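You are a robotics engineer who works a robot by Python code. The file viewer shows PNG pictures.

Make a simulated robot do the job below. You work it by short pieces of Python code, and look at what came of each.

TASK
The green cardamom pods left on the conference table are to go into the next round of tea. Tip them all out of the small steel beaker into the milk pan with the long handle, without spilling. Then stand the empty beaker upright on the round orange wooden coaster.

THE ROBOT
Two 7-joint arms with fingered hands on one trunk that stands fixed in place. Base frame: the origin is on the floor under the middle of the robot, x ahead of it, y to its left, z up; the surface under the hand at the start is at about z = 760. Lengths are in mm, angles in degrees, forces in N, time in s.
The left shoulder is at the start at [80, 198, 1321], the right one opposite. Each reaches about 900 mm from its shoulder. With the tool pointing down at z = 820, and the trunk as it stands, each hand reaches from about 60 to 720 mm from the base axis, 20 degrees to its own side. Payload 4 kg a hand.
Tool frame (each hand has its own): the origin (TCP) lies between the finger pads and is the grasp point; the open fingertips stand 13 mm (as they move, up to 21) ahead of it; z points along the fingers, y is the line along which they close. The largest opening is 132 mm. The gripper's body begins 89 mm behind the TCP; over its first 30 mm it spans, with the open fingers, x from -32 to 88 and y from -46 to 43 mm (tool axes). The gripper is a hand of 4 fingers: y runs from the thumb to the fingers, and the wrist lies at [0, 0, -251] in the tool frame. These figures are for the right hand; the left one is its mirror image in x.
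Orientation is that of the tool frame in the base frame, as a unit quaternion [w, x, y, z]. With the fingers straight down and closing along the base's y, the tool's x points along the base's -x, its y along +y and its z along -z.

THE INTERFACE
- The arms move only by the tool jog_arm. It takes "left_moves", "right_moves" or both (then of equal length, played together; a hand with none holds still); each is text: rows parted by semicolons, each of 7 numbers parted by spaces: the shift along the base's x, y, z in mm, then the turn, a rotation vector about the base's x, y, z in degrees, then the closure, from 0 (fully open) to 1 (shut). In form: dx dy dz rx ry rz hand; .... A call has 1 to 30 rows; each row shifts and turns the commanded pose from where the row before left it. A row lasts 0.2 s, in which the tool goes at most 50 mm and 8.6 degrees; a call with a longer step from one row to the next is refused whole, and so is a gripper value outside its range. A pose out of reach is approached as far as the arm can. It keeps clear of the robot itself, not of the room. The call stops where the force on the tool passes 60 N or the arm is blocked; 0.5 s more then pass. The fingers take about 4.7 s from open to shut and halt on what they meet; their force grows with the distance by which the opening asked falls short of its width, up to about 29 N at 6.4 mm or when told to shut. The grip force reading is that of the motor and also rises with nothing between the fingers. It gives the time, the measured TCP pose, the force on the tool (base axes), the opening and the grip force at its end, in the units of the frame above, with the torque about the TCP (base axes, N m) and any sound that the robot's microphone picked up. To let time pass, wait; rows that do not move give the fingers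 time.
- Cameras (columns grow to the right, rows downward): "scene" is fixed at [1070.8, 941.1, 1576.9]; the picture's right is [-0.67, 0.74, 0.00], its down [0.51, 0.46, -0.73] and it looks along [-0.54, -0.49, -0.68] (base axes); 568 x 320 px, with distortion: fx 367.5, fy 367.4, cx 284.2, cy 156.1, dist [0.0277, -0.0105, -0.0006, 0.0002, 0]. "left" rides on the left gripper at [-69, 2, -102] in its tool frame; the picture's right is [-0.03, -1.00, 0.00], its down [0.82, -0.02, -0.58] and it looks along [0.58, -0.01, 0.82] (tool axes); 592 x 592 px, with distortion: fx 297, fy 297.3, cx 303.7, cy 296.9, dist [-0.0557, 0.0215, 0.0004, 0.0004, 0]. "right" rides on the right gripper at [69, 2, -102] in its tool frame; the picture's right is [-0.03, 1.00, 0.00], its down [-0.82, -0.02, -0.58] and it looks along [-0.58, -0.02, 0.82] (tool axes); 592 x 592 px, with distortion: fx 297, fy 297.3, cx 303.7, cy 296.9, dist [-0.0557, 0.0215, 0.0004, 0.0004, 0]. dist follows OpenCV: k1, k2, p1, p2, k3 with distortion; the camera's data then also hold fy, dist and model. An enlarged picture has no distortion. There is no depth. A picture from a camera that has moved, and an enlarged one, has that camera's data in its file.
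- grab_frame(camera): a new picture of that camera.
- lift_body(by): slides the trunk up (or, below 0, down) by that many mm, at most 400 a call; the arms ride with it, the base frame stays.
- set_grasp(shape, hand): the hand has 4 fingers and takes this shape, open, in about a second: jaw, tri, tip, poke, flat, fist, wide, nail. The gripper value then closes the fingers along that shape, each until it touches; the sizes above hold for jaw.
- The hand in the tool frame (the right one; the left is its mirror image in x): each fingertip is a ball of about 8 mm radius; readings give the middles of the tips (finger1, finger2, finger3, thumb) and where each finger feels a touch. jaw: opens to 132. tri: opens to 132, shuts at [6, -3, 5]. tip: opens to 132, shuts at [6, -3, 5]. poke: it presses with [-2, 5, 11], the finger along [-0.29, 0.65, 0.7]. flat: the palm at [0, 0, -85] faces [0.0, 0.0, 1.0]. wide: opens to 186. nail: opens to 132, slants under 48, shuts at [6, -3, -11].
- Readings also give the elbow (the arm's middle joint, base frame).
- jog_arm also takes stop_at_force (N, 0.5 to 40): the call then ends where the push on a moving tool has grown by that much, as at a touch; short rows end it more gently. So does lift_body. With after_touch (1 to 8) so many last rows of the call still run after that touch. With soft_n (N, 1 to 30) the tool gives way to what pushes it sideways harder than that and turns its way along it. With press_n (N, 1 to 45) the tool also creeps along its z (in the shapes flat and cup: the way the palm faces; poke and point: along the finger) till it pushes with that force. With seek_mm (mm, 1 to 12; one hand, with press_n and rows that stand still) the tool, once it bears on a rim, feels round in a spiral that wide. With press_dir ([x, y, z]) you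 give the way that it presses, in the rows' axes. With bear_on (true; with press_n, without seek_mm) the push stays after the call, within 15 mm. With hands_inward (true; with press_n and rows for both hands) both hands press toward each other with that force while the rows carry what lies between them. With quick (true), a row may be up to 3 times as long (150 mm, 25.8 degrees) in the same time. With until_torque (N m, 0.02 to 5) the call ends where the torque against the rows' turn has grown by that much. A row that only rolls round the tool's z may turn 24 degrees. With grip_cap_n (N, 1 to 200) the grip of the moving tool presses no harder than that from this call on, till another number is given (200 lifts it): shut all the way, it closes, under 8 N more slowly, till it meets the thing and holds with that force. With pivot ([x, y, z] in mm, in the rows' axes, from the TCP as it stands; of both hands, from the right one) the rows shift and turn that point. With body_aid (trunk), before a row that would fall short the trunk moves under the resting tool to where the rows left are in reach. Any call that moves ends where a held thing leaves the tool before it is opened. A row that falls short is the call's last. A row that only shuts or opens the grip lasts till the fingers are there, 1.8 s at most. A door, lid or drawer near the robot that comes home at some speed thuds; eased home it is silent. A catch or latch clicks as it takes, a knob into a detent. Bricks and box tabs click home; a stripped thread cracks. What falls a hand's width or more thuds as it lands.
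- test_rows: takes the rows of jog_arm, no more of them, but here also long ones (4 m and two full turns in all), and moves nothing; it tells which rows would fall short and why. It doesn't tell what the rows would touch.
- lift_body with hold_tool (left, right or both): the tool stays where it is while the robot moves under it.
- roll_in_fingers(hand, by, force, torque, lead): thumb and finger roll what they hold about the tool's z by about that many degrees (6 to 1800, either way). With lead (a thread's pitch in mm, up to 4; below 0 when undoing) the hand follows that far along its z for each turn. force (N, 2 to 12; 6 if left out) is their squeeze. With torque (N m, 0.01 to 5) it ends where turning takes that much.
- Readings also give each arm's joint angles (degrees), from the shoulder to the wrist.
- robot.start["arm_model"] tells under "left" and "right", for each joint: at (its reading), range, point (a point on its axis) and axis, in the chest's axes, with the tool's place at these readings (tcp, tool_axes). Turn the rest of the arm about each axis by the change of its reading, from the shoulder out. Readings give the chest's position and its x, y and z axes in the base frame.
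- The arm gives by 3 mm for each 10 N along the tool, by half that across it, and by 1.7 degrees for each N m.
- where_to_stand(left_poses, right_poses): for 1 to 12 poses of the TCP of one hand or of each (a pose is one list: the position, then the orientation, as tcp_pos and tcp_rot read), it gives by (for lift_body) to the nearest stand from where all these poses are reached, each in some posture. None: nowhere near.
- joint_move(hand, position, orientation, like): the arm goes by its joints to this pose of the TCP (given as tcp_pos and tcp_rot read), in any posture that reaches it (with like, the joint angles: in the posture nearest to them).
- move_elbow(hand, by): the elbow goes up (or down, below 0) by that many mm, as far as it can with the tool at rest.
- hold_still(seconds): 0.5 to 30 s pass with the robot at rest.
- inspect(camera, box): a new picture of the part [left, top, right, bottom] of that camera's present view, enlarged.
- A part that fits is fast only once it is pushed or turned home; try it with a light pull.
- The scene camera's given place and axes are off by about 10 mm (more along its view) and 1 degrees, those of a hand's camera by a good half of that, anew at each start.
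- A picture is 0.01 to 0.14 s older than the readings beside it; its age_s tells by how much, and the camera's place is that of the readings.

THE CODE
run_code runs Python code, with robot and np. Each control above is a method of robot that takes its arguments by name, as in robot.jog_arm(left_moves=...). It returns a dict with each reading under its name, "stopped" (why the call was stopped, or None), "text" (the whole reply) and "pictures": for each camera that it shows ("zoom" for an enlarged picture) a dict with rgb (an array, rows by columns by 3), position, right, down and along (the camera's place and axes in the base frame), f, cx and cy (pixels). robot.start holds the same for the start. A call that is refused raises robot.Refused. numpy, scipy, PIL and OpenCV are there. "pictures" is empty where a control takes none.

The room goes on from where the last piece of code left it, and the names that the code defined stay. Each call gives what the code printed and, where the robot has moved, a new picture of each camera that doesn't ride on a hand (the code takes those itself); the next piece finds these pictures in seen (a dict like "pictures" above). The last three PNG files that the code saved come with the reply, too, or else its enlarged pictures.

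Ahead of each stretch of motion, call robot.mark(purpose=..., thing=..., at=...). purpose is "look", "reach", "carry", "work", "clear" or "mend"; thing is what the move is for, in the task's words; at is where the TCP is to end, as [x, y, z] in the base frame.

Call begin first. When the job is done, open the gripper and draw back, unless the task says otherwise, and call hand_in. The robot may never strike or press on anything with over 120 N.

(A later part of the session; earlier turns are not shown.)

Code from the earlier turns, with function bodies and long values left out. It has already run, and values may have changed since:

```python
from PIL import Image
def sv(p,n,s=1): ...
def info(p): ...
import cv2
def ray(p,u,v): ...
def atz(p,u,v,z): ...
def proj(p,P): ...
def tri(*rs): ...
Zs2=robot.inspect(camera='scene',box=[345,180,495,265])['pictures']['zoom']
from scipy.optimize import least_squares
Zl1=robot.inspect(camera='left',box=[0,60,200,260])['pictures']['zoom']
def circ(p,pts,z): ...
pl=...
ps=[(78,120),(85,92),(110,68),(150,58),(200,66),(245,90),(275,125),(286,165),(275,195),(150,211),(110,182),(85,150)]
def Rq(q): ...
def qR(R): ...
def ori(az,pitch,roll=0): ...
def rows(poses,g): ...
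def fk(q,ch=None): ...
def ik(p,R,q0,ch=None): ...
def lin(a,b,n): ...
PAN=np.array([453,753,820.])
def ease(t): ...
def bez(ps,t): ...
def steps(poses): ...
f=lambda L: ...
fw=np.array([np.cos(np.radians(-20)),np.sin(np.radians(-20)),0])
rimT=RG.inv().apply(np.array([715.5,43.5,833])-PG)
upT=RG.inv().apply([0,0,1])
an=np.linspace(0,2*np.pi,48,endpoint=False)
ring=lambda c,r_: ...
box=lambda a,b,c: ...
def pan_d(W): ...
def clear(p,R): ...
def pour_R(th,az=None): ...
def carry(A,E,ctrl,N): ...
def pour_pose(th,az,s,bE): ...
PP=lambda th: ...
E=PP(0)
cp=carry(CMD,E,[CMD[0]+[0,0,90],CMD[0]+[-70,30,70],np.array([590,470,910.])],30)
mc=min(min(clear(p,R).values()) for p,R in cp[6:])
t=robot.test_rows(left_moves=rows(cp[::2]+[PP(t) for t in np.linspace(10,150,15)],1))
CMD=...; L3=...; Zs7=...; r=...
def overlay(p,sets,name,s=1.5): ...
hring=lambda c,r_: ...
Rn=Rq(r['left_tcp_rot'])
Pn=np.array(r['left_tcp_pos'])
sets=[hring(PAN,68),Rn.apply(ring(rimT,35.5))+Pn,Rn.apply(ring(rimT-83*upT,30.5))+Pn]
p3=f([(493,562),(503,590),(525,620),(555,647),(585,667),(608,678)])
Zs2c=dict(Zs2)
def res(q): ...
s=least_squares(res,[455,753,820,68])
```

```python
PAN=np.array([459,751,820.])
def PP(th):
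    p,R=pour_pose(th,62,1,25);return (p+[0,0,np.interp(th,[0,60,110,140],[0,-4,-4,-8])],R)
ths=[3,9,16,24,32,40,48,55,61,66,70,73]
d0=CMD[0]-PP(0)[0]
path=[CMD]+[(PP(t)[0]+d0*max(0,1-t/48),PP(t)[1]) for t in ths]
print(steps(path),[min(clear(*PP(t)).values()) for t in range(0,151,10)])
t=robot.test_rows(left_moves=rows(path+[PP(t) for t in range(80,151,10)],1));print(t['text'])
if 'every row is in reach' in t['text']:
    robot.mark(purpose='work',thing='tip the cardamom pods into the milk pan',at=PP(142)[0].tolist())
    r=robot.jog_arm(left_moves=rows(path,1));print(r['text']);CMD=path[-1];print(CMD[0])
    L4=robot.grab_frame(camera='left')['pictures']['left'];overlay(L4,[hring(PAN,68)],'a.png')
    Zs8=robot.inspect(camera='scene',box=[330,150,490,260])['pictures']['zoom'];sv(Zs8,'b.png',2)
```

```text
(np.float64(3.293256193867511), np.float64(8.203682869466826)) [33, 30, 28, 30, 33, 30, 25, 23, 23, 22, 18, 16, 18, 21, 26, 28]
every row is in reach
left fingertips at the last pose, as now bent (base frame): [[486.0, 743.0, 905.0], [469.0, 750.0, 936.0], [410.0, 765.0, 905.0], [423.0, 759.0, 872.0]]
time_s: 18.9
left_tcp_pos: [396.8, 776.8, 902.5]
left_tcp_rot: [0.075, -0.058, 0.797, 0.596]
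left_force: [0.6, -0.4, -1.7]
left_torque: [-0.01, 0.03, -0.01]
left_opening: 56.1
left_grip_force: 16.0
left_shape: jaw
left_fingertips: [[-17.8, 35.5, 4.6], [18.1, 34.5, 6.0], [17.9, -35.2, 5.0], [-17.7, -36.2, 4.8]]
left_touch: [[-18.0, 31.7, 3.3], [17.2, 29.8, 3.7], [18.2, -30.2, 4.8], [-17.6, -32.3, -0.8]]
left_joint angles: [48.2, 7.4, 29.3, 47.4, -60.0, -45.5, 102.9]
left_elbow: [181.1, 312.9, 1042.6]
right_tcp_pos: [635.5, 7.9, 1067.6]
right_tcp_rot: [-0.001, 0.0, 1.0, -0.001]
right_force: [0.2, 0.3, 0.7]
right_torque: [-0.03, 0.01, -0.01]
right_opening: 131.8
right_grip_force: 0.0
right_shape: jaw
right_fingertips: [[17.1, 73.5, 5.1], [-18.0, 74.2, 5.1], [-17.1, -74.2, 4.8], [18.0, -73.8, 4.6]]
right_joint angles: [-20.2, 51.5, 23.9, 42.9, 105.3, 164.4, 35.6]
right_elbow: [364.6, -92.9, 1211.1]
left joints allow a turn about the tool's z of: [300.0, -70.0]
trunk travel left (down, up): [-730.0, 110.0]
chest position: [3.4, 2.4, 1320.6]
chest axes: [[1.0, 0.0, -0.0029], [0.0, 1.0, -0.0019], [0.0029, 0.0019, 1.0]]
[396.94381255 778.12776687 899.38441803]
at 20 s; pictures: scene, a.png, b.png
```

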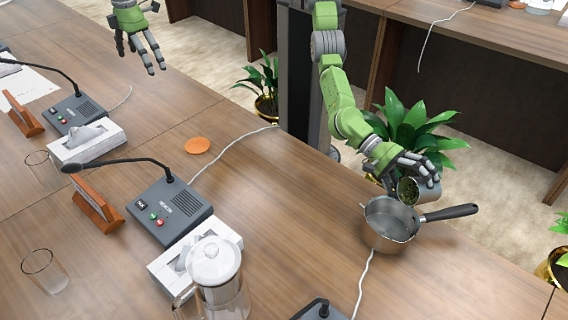

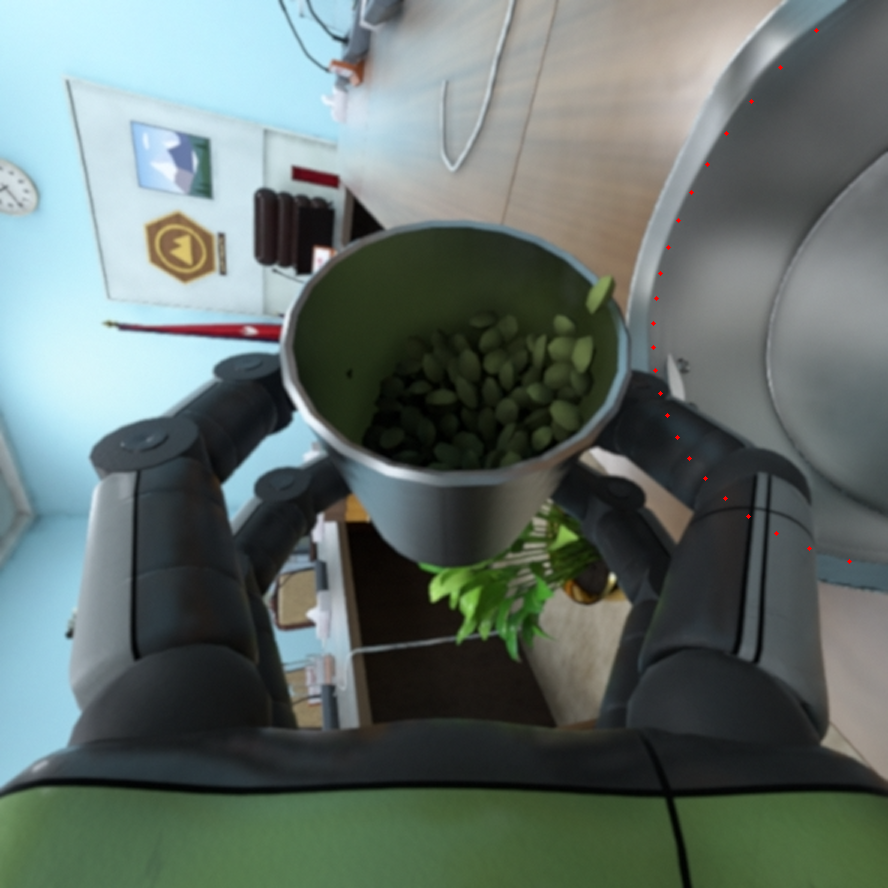

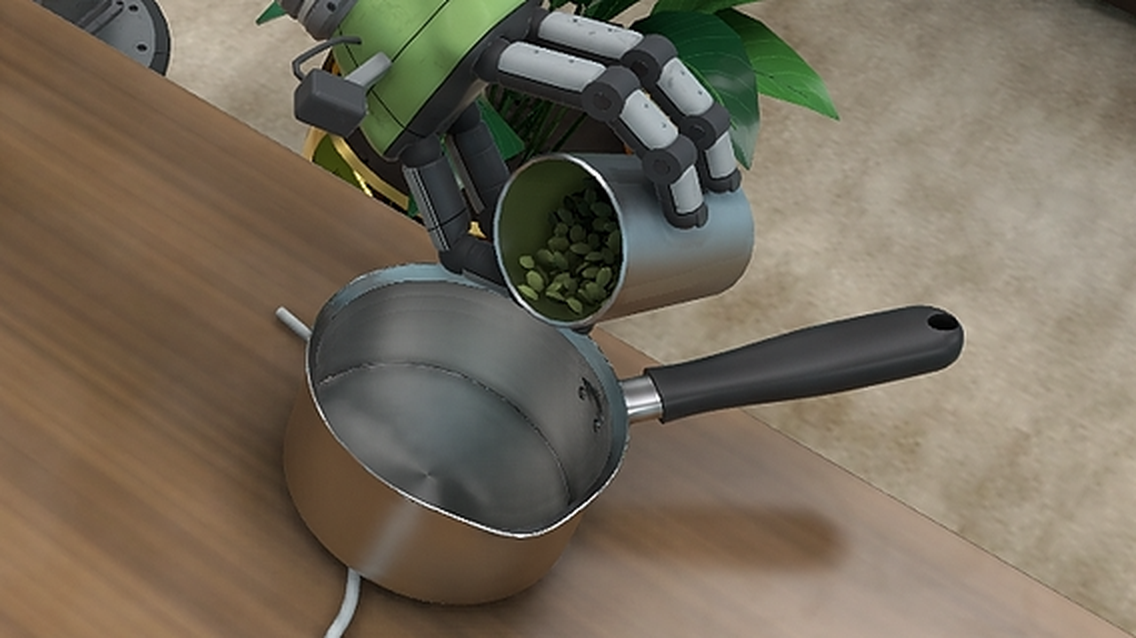

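```python
ths=list(np.linspace(73,113,21)[1:])+list(np.linspace(113,140,10)[1:])
path=[CMD]+[(PP(t)[0]+[0,0,min(2,(t-73)/10)],PP(t)[1]) for t in ths]
print(steps(path),len(path))
r=robot.jog_arm(left_moves=rows(path,1));print(r['text']);CMD=path[-1];print(CMD[0])
L5=robot.grab_frame(camera='left')['pictures']['left'];sv(L5,'a.png',1.5)
Zs9=robot.inspect(camera='scene',box=[320,150,490,270])['pictures']['zoom'];sv(Zs9,'b.png',2)
```

```text
(np.float64(2.805931109255227), np.float64(3.0764866034083287)) 30
time_s: 26.1
left_tcp_pos: [442.8, 755.0, 908.8]
left_tcp_rot: [-0.242, 0.406, 0.617, 0.629]
left_force: [0.8, -0.4, -0.1]
left_torque: [-0.01, -0.04, 0.01]
left_opening: 56.1
left_grip_force: 15.8
left_shape: jaw
left_fingertips: [[-17.8, 35.5, 4.6], [18.1, 34.5, 6.0], [17.9, -35.2, 5.0], [-19.1, -36.1, 4.7]]
left_touch: [[-17.5, 31.4, 3.1], [17.9, 29.7, 3.7], [18.0, -30.3, 4.7], [-18.6, -32.7, -1.2]]
left_joint angles: [45.4, 7.7, 27.5, 41.4, -91.8, -38.2, 62.6]
left_elbow: [184.3, 305.9, 1039.8]
right_tcp_pos: [635.3, 7.8, 1067.7]
right_tcp_rot: [-0.001, 0.0, 1.0, -0.001]
right_force: [-0.5, 0.8, -0.5]
right_torque: [0.03, 0.01, -0.02]
right_opening: 131.8
right_grip_force: 0.1
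right_shape: jaw
right_fingertips: [[17.1, 73.5, 5.1], [-18.0, 74.2, 5.1], [-17.1, -74.2, 4.8], [18.0, -73.8, 4.6]]
right_joint angles: [-20.2, 51.5, 23.9, 42.8, 105.3, 164.4, 35.6]
right_elbow: [364.6, -92.9, 1211.1]
left joints allow a turn about the tool's z of: [260.0, -120.0]
trunk travel left (down, up): [-730.0, 110.0]
chest position: [3.2, 2.2, 1320.6]
chest axes: [[1.0, 0.0, -0.0028], [0.0, 1.0, -0.0017], [0.0028, 0.0017, 1.0]]
[443.93159946 757.33267721 904.80916882]
at 26 s; pictures: scene, a.png, b.png
```

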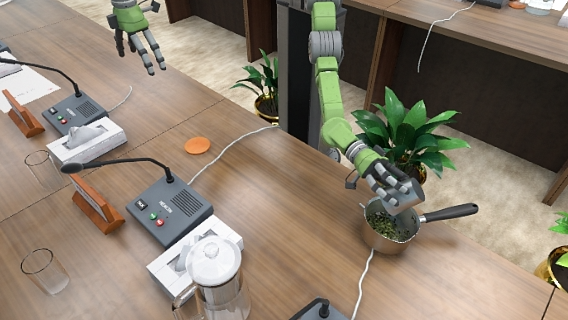

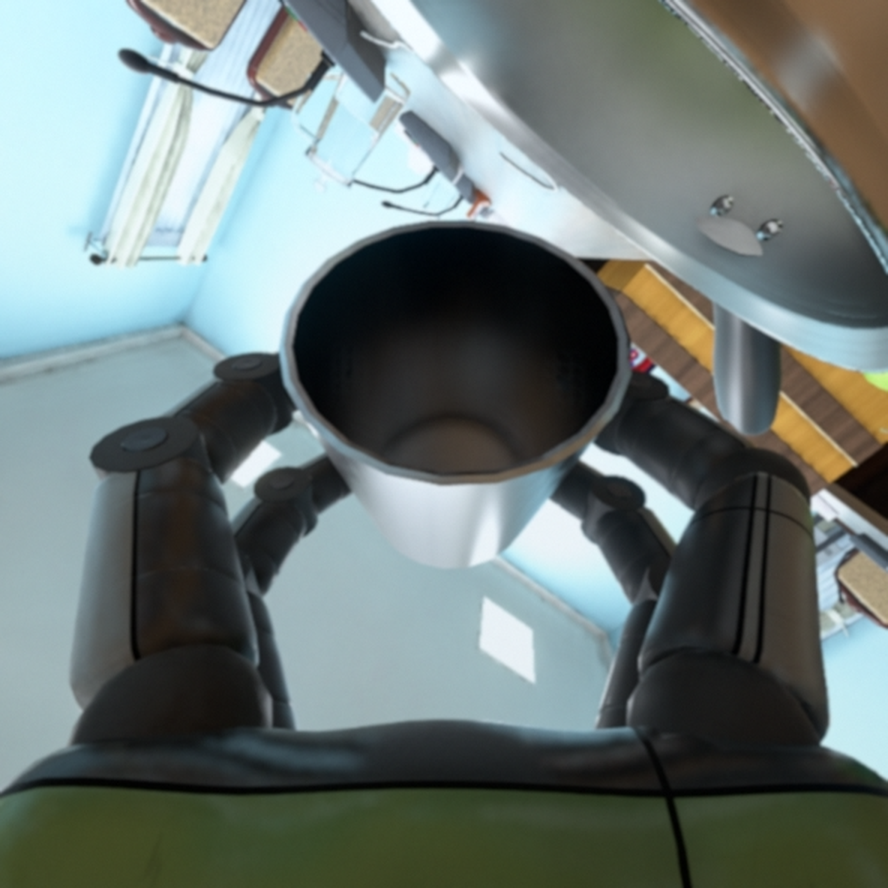

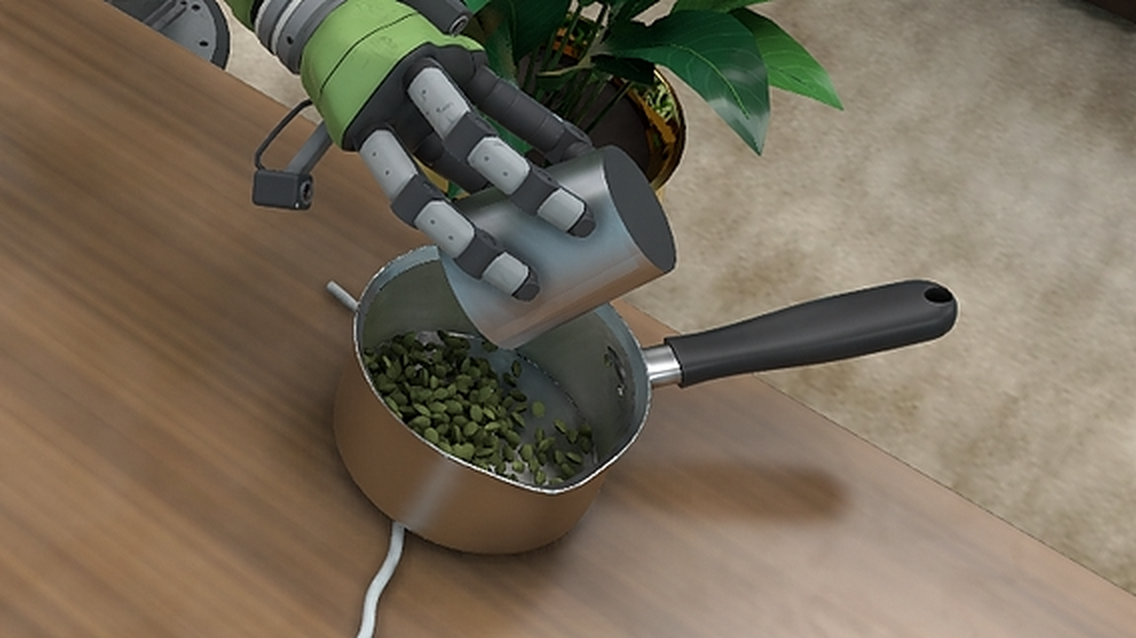

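```python
Z=robot.inspect(camera='left',box=[175,110,435,370])['pictures']['zoom']
Image.fromarray((255*(np.array(Z['rgb'])/255.)**0.45).astype(np.uint8)).resize((888,888)).save('a.png')
CO=np.array([577,104,758.])
Rc=ori(-20,25)
baseT=rimT-83*upT
off=Rc.apply(baseT);print(off)
PL=np.r_[CO[:2]-off[:2],793+8]   # commanded TCP with the base on an 8 mm coaster
AB=(PL+[0,0,22],Rc)
# way back: untip while leaving the pan, then on to over the coaster
N=30
ctrl=[CMD[0],CMD[0]+[0,-30,50],np.array([540,400,935.]),AB[0]+[0,10,75],AB[0]]
u=np.linspace(0,1,400);C=np.array([bez(ctrl,t) for t in u]);s_=np.r_[0,np.cumsum(np.linalg.norm(np.diff(C,axis=0),axis=1))];print(s_[-1]);s_/=s_[-1]
Rmid=Rc
def trap(t,a=0.12):
    t=np.clip(t,0,1);v=1/(1-a)
    return v*t*t/(2*a) if t<a else (1-v*(1-t)**2/(2*a) if t>1-a else v*(t-a/2))
back=[]
for t in np.linspace(0,1,N+1):
    p=bez(ctrl,np.interp(ease(t**1.15),s_,u))
    th=140*(1-trap(t/0.72));az=62+(-20-62)*ease(np.clip((t-0.2)/0.75,0,1))
    back.append((p,pour_pose(th,az,1,25)[1]))
print(steps(back));print([min(clear(p,R).values()) for p,R in back])
print(robot.test_rows(left_moves=rows(back,1))['text'])
q=np.array(r['left_joint angles'])
for p,R in back:
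    q,e=ik(p,R,q);print(p.round(),q.round(),round(e,1),fk(q)[0][5].round())
```

```text
[  2.72238544  -0.95300965 -45.39758132]
697.7407029841229
(np.float64(38.45291140077932), np.float64(9.321041675772939))
[28, 27, 27, 28, 30, 33, 40, 48, 57, 67, 74, 82, 99, 123, 124, 121, 118, 114, 112, 109, 105, 100, 93, 85, 76, 66, 56, 45, 35, 28, 26]
every row is in reach
left fingertips at the last pose, as now bent (base frame): [[597.0, 133.0, 839.0], [582.0, 136.0, 807.0], [558.0, 71.0, 807.0], [573.0, 65.0, 840.0]]
[444. 757. 905.] [ 46.  11.  25.  40. -94. -39.  65.] 0.0 [391. 513. 927.]
[444. 757. 905.] [ 45.  11.  25.  40. -93. -39.  66.] 0.0 [393. 512. 928.]
[444. 755. 908.] [ 44.  11.  25.  40. -90. -41.  69.] 0.0 [399. 509. 931.]
[445. 751. 911.] [ 43.  11.  25.  41. -85. -45.  73.] 0.0 [409. 504. 937.]
[446. 745. 915.] [ 42.  11.  25.  42. -80. -48.  78.] 0.0 [418. 497. 945.]
[448. 735. 919.] [ 40.  10.  26.  44. -75. -52.  82.] 0.0 [427. 487. 954.]
[451. 721. 923.] [ 38.   9.  28.  46. -70. -56.  86.] 0.0 [435. 474. 963.]
[455. 705. 926.] [ 36.   6.  29.  49. -65. -59.  91.] 0.0 [441. 458. 972.]
[459. 685. 928.] [ 34.   3.  31.  52. -61. -61.  95.] 0.0 [442. 440. 982.]
[465. 663. 930.] [ 32.  -1.  33.  56. -57. -62.  98.] 0.0 [439. 420. 990.]
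[471. 637. 932.] [ 30.  -5.  36.  61. -53. -62. 101.] 0.0 [433. 398. 998.]
[477. 609. 932.] [ 28. -10.  38.  66. -49. -61. 104.] 0.0 [ 422.  375. 1005.]
[484. 578. 932.] [ 26. -15.  39.  71. -45. -60. 107.] 0.0 [ 408.  352. 1011.]
[492. 546. 931.] [ 23. -20.  40.  76. -42. -57. 109.] 0.0 [ 393.  331. 1015.]
[500. 511. 930.] [ 21. -25.  41.  81. -38. -53. 110.] 0.0 [ 375.  311. 1017.]
[508. 475. 927.] [ 20. -30.  42.  85. -34. -48. 111.] 0.0 [ 358.  295. 1018.]
[516. 438. 924.] [ 18. -34.  42.  87. -29. -42. 109.] 0.0 [ 342.  282. 1016.]
[523. 401. 920.] [ 17. -37.  44.  89. -19. -37. 104.] 0.0 [ 330.  274. 1017.]
[531. 364. 916.] [ 17. -40.  45.  89.  -6. -34.  96.] 0.1 [ 322.  268. 1018.]
[538. 327. 911.] [ 16. -40.  45.  90.  10. -34.  86.] 0.1 [ 318.  265. 1015.]
[545. 291. 905.] [ 15. -39.  43.  90.  24. -35.  78.] 0.1 [ 319.  262. 1011.]
[551. 256. 898.] [ 13. -38.  42.  89.  32. -36.  73.] 0.0 [ 324.  253. 1004.]
[557. 224. 890.] [ 10. -37.  40.  88.  36. -35.  70.] 0.0 [330. 241. 997.]
[562. 194. 882.] [  7. -35.  39.  87.  38. -35.  67.] 0.0 [337. 228. 989.]
[566. 168. 873.] [  4. -33.  37.  85.  40. -34.  64.] 0.0 [343. 216. 980.]
[569. 146. 863.] [  2. -31.  36.  84.  42. -34.  61.] 0.0 [350. 205. 970.]
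[572. 128. 853.] [  0. -29.  34.  82.  44. -32.  58.] 0.0 [355. 196. 959.]
[573. 115. 842.] [ -1. -27.  32.  80.  46. -31.  55.] 0.0 [358. 190. 949.]
[574. 108. 832.] [ -2. -25.  31.  79.  47. -30.  53.] 0.0 [360. 185. 939.]
[574. 105. 825.] [ -3. -24.  30.  78.  48. -29.  52.] 0.0 [360. 183. 932.]
[574. 105. 823.] [ -3. -24.  29.  78.  48. -28.  51.] 0.0 [360. 183. 929.]
at 26 s; pictures: scene, a.png
```

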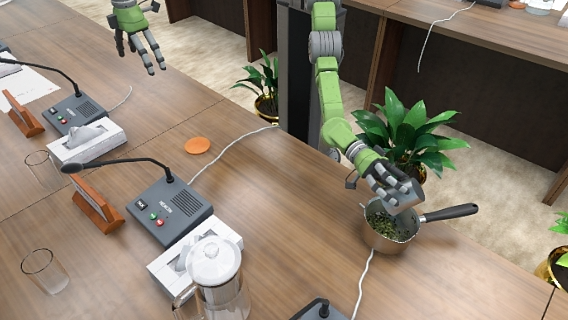

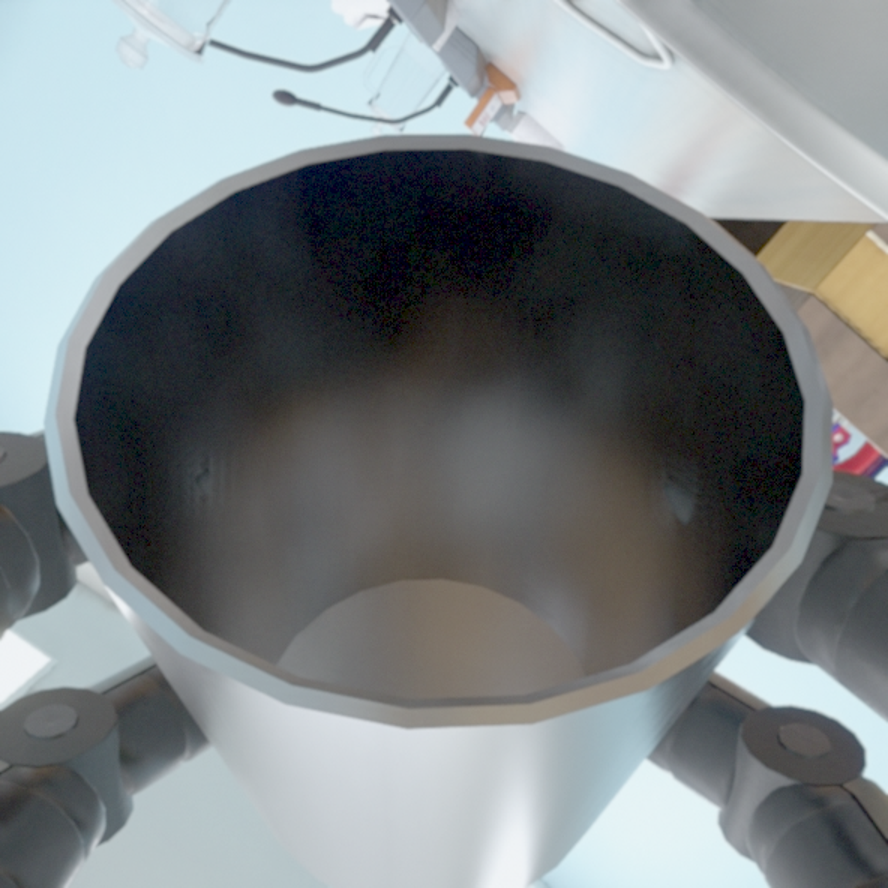

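```python
back=[]
for t in np.linspace(0,1,N+1):
    p=bez(ctrl,np.interp(ease(t**1.3),s_,u))
    th=140*(1-trap(t/0.8));az=62+(-20-62)*trap((t-0.12)/0.85,0.3)
    back.append((p,pour_pose(th,az,1,25)[1]))
st=steps(back);mc=min(min(clear(p,R).values()) for p,R in back);print(st,mc)
t=robot.test_rows(left_moves=rows(back,1));print(t['text'])
if 'every row is in reach' in t['text'] and st[1]<8.6 and st[0]<50 and mc>18:
    robot.mark(purpose='carry',thing='empty beaker to the round orange coaster',at=PL.tolist())
    r=robot.jog_arm(left_moves=rows(back,1));print(r['text']);CMD=back[-1];print(CMD[0])
    Rn=Rq(r['left_tcp_rot']);Pn=np.array(r['left_tcp_pos'])
    L6=robot.grab_frame(camera='left')['pictures']['left']
    Zl6=robot.inspect(camera='left',box=[200,250,400,450])['pictures']['zoom'];sv(Zl6,'a.png',1.5)
    Zr7=robot.inspect(camera='right',box=[320,20,480,180])['pictures']['zoom'];sv(Zr7,'b.png',1.5)
    Zs10=robot.inspect(camera='scene',box=[145,95,265,170])['pictures']['zoom'];sv(Zs10,'c.png',2)
```

```text
(np.float64(40.829498251390135), np.float64(8.15051864455185)) 26
every row is in reach
left fingertips at the last pose, as now bent (base frame): [[597.0, 133.0, 840.0], [582.0, 136.0, 807.0], [558.0, 72.0, 807.0], [573.0, 65.0, 840.0]]
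time_s: 32.9
left_tcp_pos: [572.5, 104.5, 825.7]
left_tcp_rot: [0.53, 0.147, 0.83, -0.091]
left_force: [0.1, -0.4, -0.3]
left_torque: [0.02, 0.01, 0.0]
left_opening: 55.6
left_grip_force: 15.7
left_shape: jaw
left_fingertips: [[-17.8, 35.5, 4.6], [18.1, 34.5, 6.0], [17.9, -35.2, 5.0], [-17.6, -35.4, 5.6]]
left_touch: [[-17.7, 30.8, 2.7], [18.9, 30.5, 3.9], [17.7, -30.3, 5.3], [-18.3, -33.1, -1.4]]
left_joint angles: [-3.5, -28.7, 36.9, 74.2, 46.8, -27.0, 51.9]
left_elbow: [60.5, 197.8, 1006.6]
right_tcp_pos: [635.0, 7.5, 1068.1]
right_tcp_rot: [-0.001, 0.0, 1.0, -0.001]
right_force: [0.3, 1.2, -0.2]
right_torque: [0.0, -0.01, 0.02]
right_opening: 131.8
right_grip_force: 0.1
right_shape: jaw
right_fingertips: [[17.1, 73.5, 5.1], [-18.0, 74.2, 5.1], [-17.1, -74.2, 4.8], [18.0, -73.8, 4.6]]
right_joint angles: [-20.3, 51.4, 25.6, 41.0, 106.0, 163.6, 36.4]
right_elbow: [365.9, -91.5, 1207.4]
left joints allow a turn about the tool's z of: [230.0, -200.0]
trunk travel left (down, up): [-730.0, 110.0]
chest position: [3.9, 1.1, 1316.9]
chest axes: [[1.0, 0.0, -0.0025], [0.0, 1.0, -0.0006], [0.0025, 0.0006, 1.0]]
[574.27761456 104.95300965 823.        ]
at 33 s; pictures: scene, a.png, b.png, c.png
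```

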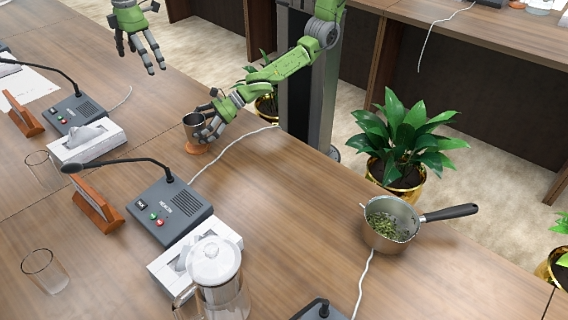

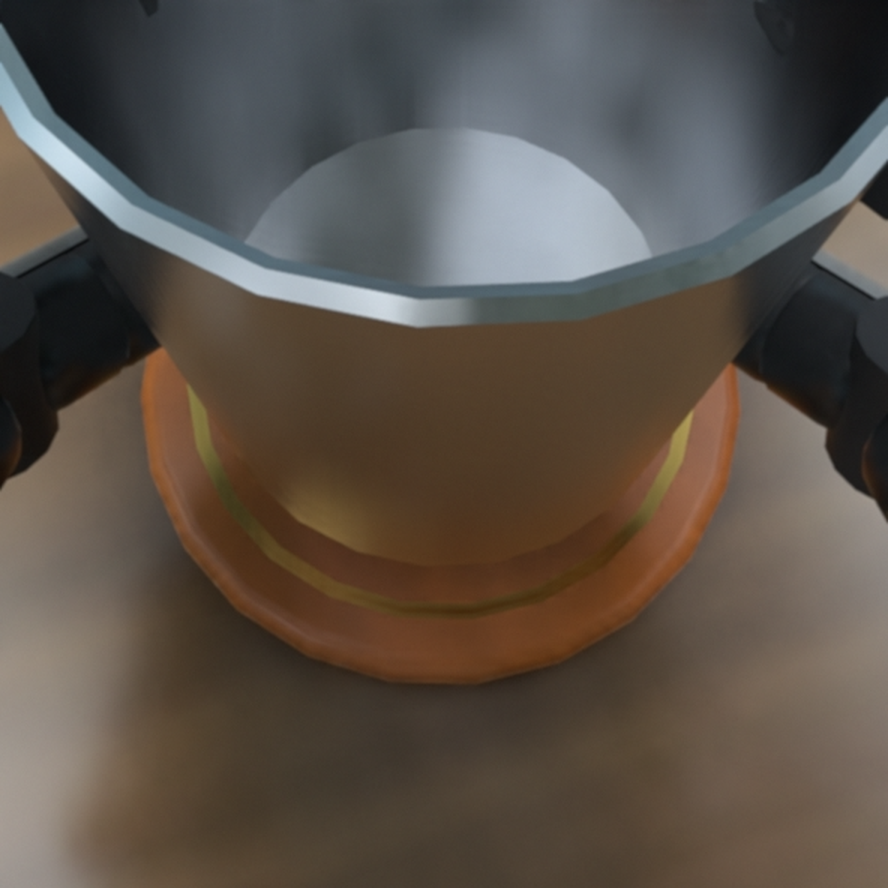

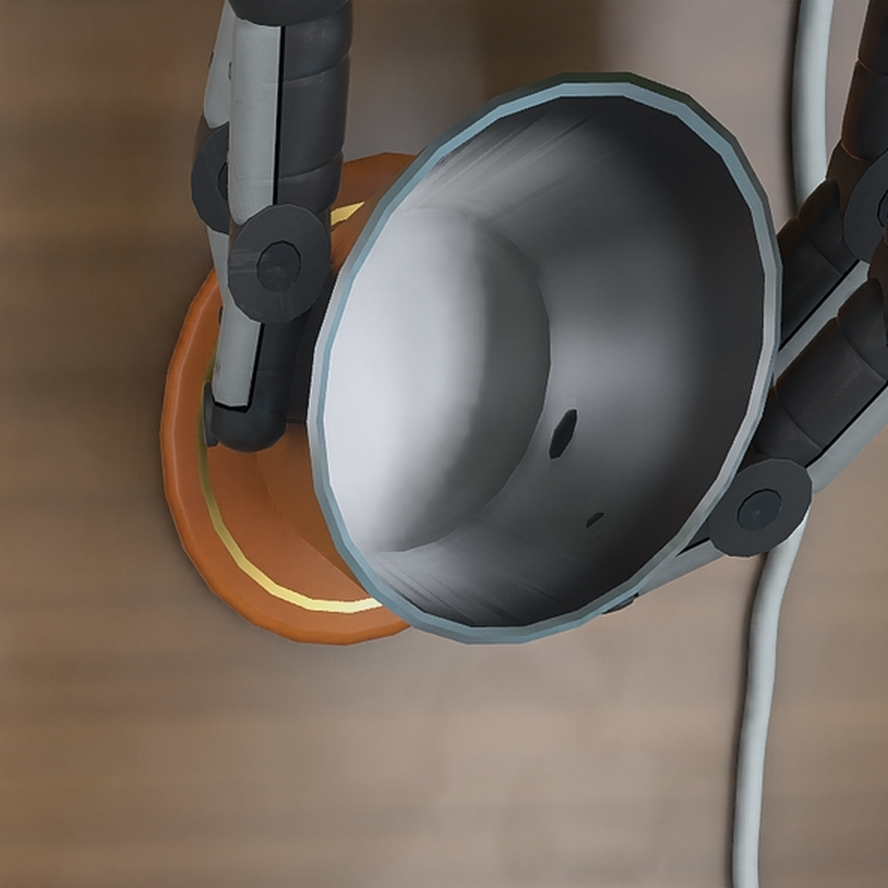

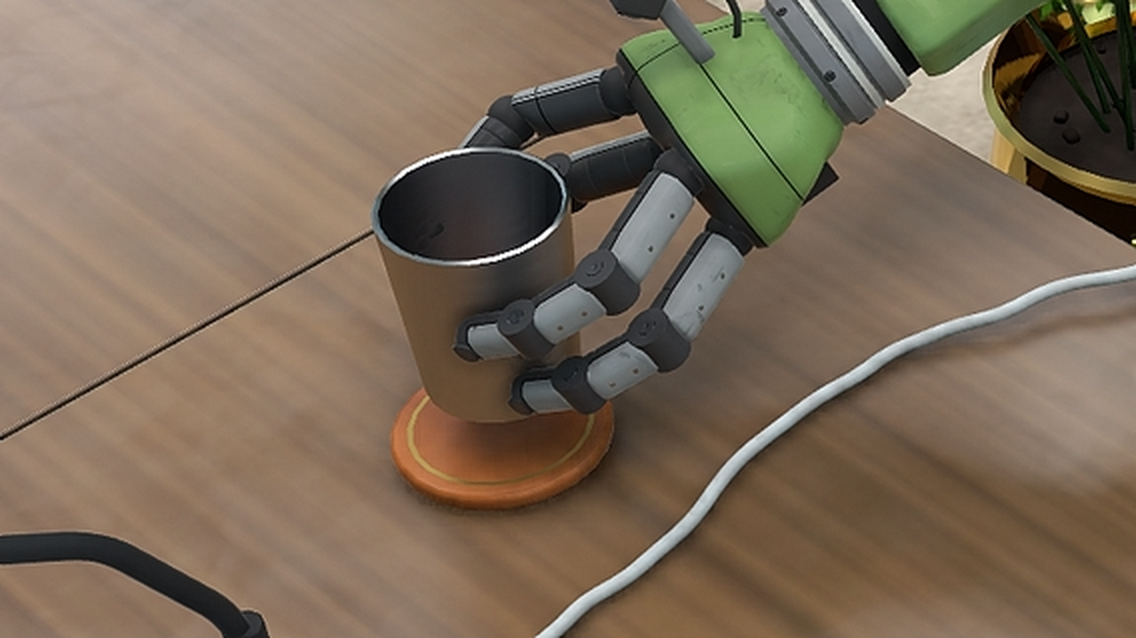

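```python
c6=f([(196,410),(205,455),(232,508),(275,555),(335,593),(400,608),(470,611),(540,593),(600,560),(645,515),(672,460),(683,425)])
for z in (754,758,762): print(z,circ(Zl6,c6,z))
bc=Rn.apply(baseT)+Pn;print('base',bc)
cc=circ(Zl6,c6,758)[0][:2];tgt=(cc*2+CO[:2])/3
dxy=np.clip(tgt-bc[:2],-6,6);print(dxy)
mv=[[dxy[0]/3,dxy[1]/3,-4.5]]*3+[[0,0,-3]]+[[0,0,-1.5]]*10
r=robot.jog_arm(left_moves='; '.join('%.2f %.2f %.2f 0 0 0 1'%tuple(m) for m in mv),stop_at_force=2.5);print(r['text'])
Zs11=robot.inspect(camera='scene',box=[145,95,265,170])['pictures']['zoom'];sv(Zs11,'c.png',2)
L7=robot.grab_frame(camera='left')['pictures']['left'];sv(L7,'a.png',1.5)
```

```text
754 (array([583.9, 102.2,  36.1]), np.float64(0.15))
758 (array([582.3, 102.8,  35.3]), np.float64(0.15))
762 (array([580.7, 103.3,  34.5]), np.float64(0.14))
base [575.35181782 103.73465878 780.30681342]
[ 5.18151551 -0.53465878]
time_s: 35.6
left_tcp_pos: [578.2, 101.8, 802.6]
left_tcp_rot: [0.529, 0.146, 0.831, -0.091]
left_force: [0.2, 0.4, 0.5]
left_torque: [0.02, 0.05, -0.01]
left_opening: 55.6
left_grip_force: 15.6
left_shape: jaw
left_fingertips: [[-17.8, 35.5, 4.6], [18.1, 34.5, 6.0], [17.9, -35.2, 5.0], [-18.9, -35.9, 5.1]]
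left_touch: [[-18.4, 30.8, 3.4], [18.1, 30.0, 4.1], [17.4, -29.9, 5.4], [-18.0, -33.3, -1.2]]
left_joint angles: [-3.7, -24.2, 32.1, 71.4, 51.1, -24.1, 45.8]
left_elbow: [69.8, 196.4, 1002.8]
right_tcp_pos: [635.0, 7.5, 1068.2]
right_tcp_rot: [-0.001, 0.0, 1.0, -0.001]
right_force: [-0.2, 0.1, -0.4]
right_torque: [0.0, 0.04, 0.02]
right_opening: 131.8
right_grip_force: 0.0
right_shape: jaw
right_fingertips: [[17.1, 73.5, 5.1], [-18.0, 74.2, 5.1], [-17.1, -74.2, 4.8], [18.0, -73.8, 4.6]]
right_joint angles: [-20.3, 51.4, 25.6, 41.0, 106.0, 163.6, 36.4]
right_elbow: [365.9, -91.5, 1207.4]
left joints allow a turn about the tool's z of: [220.0, -210.0]
trunk travel left (down, up): [-727.0, 113.0]
chest position: [3.8, 1.1, 1316.9]
chest axes: [[1.0, 0.0, -0.0024], [0.0, 1.0, -0.0006], [0.0024, 0.0006, 1.0]]
stopped in row 11 (left hand): the force on the tool changed by as much as was asked; the commanded pose now lies on the row's line, as far along as the tool got
at 36 s; pictures: scene, c.png, a.png
```

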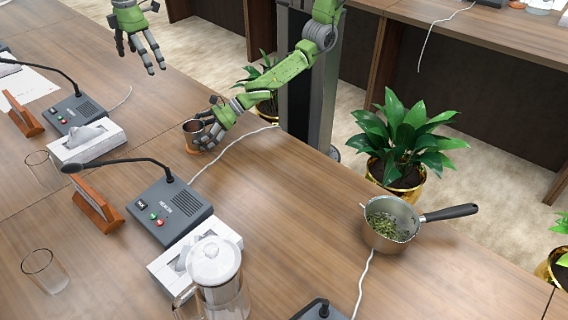

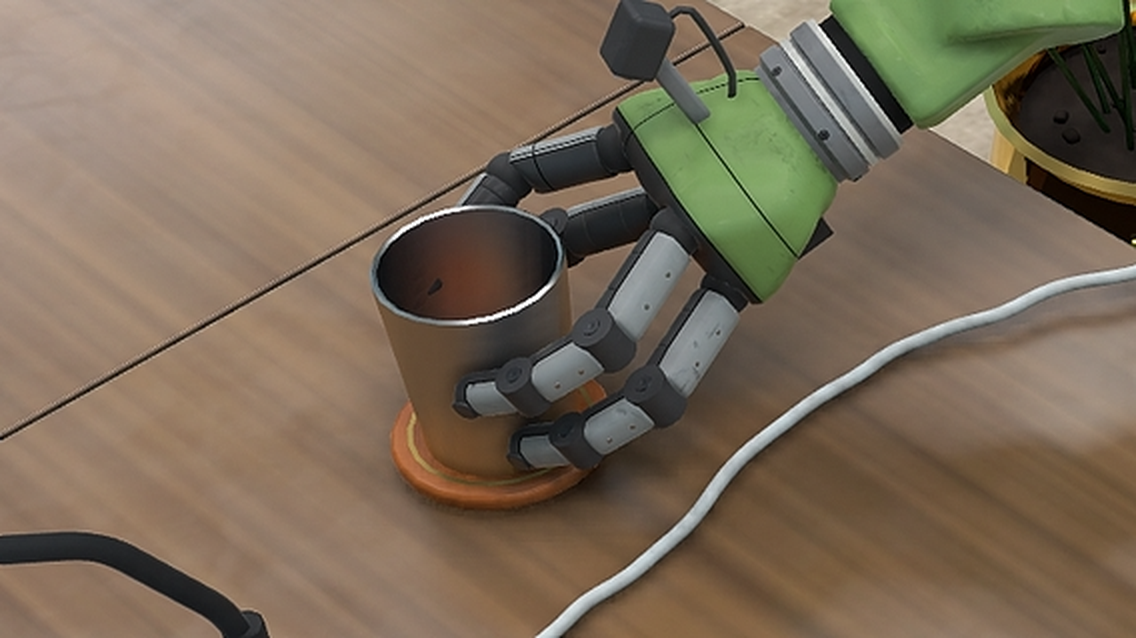

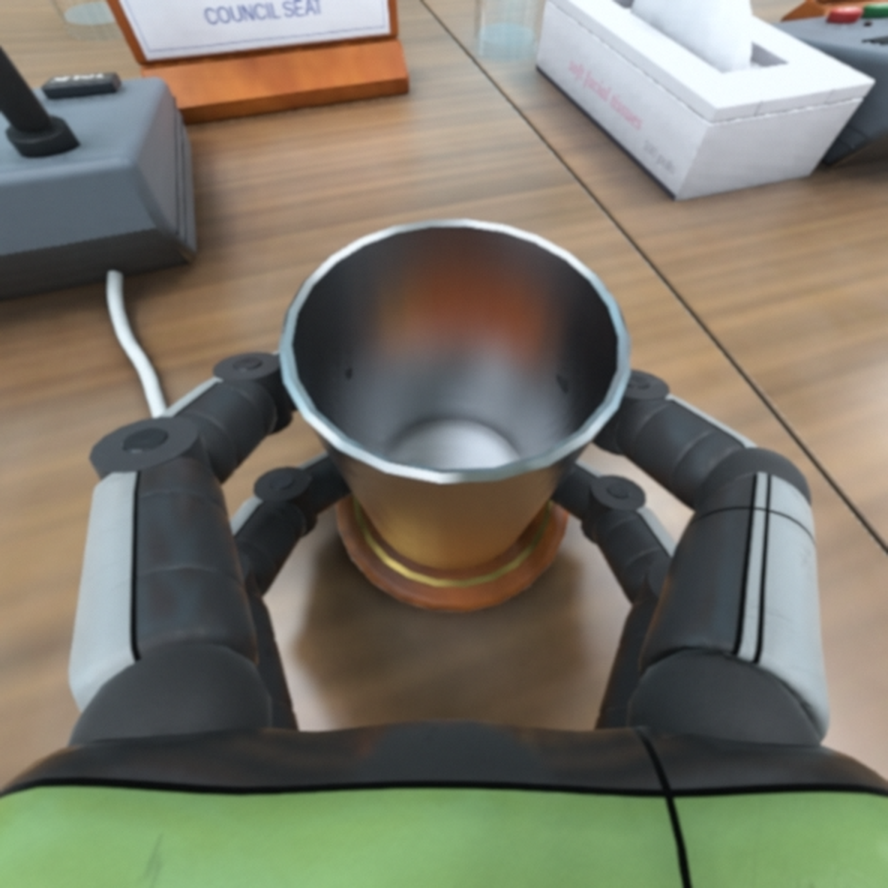

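```python
A=(np.array(r['left_tcp_pos']),Rq(r['left_tcp_rot']))
END=A[0]-85*fw+[0,0,100]
path=[A,A]+[(bez([A[0],A[0]-50*fw+[0,0,30],END],ease(t)),A[1]) for t in np.linspace(0,1,10)[1:]]
g=[0.22]+[0]*9
t=robot.test_rows(left_moves=rows(path,g));print(t['text'])
if 'every row is in reach' in t['text']:
    robot.mark(purpose='clear',thing='empty beaker on the coaster',at=END.tolist())
    r=robot.jog_arm(left_moves=rows(path,g));print(r['text'])
    Zs12=robot.inspect(camera='scene',box=[125,85,285,185])['pictures']['zoom'];sv(Zs12,'a.png',2)
    Zr8=robot.inspect(camera='right',box=[320,20,480,180])['pictures']['zoom'];sv(Zr8,'b.png',1.5)
    Zs13=robot.inspect(camera='scene',box=[280,160,510,300])['pictures']['zoom'];sv(Zs13,'c.png',2)
```

```text
every row is in reach
left fingertips at the last pose, as now bent (base frame): [[522.0, 161.0, 916.0], [507.0, 165.0, 884.0], [484.0, 100.0, 884.0], [498.0, 94.0, 917.0]]
time_s: 39.3
left_tcp_pos: [498.3, 132.1, 902.7]
left_tcp_rot: [0.53, 0.146, 0.83, -0.092]
left_force: [-0.2, 0.4, 0.2]
left_torque: [-0.02, -0.02, -0.03]
left_opening: 132.2
left_grip_force: 0.0
left_shape: jaw
left_fingertips: [[-18.4, 74.8, 4.6], [18.3, 74.3, 4.5], [17.3, -74.0, 5.7], [-18.4, -74.1, 5.0]]
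left_joint angles: [3.4, -49.4, 45.5, 95.3, 49.3, -40.2, 56.2]
left_elbow: [-24.4, 189.8, 1037.1]
right_tcp_pos: [634.7, 7.5, 1068.2]
right_tcp_rot: [-0.001, 0.0, 1.0, -0.001]
right_force: [0.4, -0.8, -0.5]
right_torque: [-0.01, 0.02, 0.02]
right_opening: 131.8
right_grip_force: 0.0
right_shape: jaw
right_fingertips: [[17.1, 73.5, 5.1], [-18.0, 74.2, 5.1], [-17.1, -74.2, 4.8], [18.0, -73.8, 4.6]]
right_joint angles: [-20.3, 51.6, 25.3, 41.0, 106.1, 163.5, 36.5]
right_elbow: [365.6, -92.9, 1211.1]
left joints allow a turn about the tool's z of: [230.0, -130.0]
trunk travel left (down, up): [-727.0, 113.0]
chest position: [3.2, 1.2, 1317.8]
chest axes: [[1.0, 0.0, -0.002], [0.0, 1.0, -0.0006], [0.002, 0.0006, 1.0]]
at 39 s; pictures: scene, a.png, b.png, c.png
```

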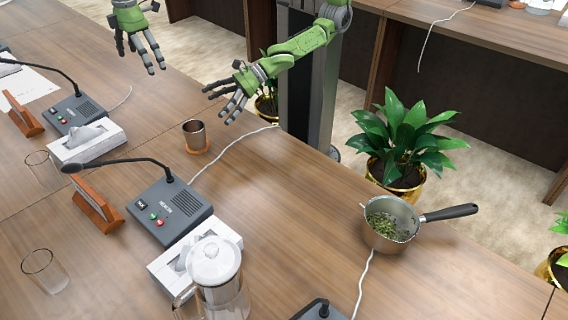

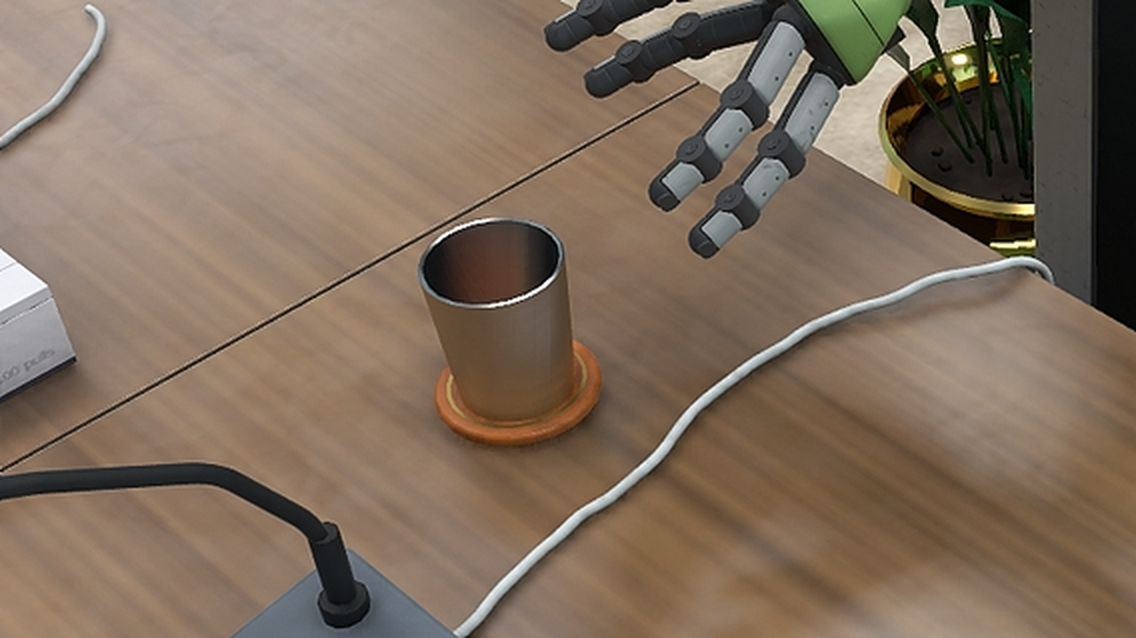

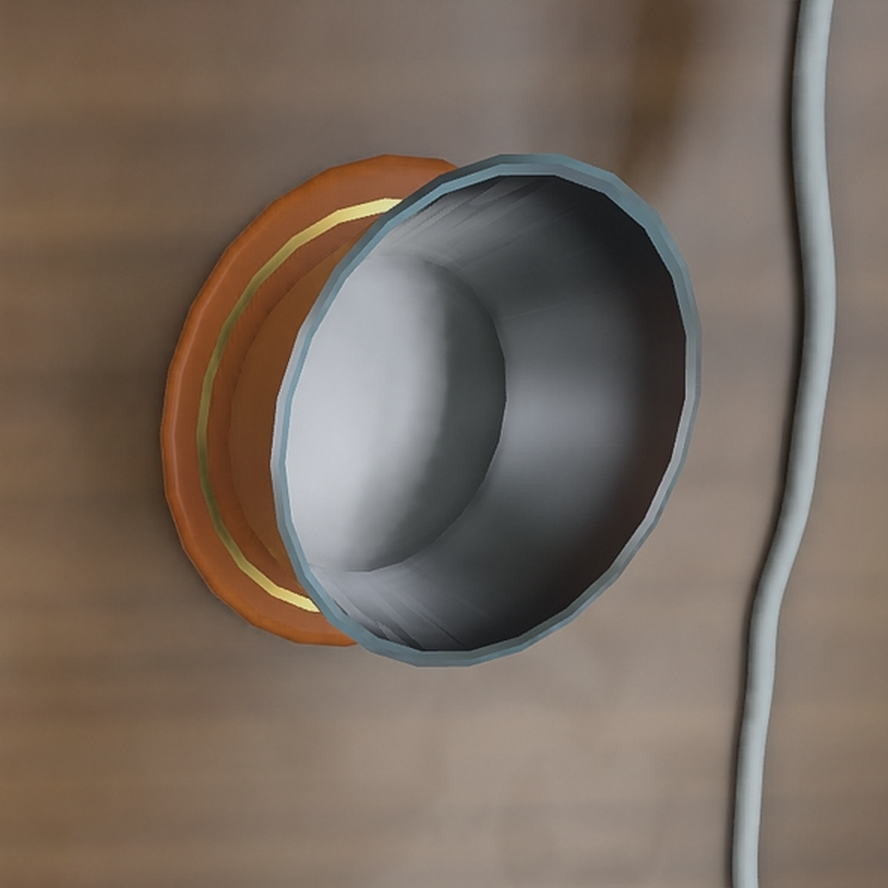

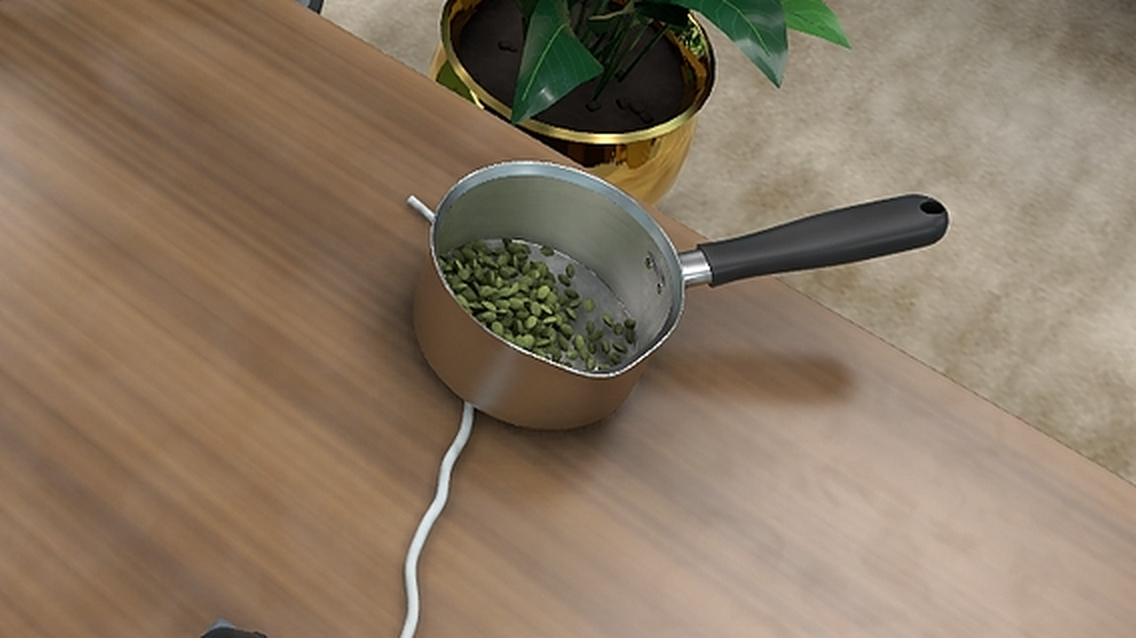

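Request:
hand_in()

```text
Handed in.
```

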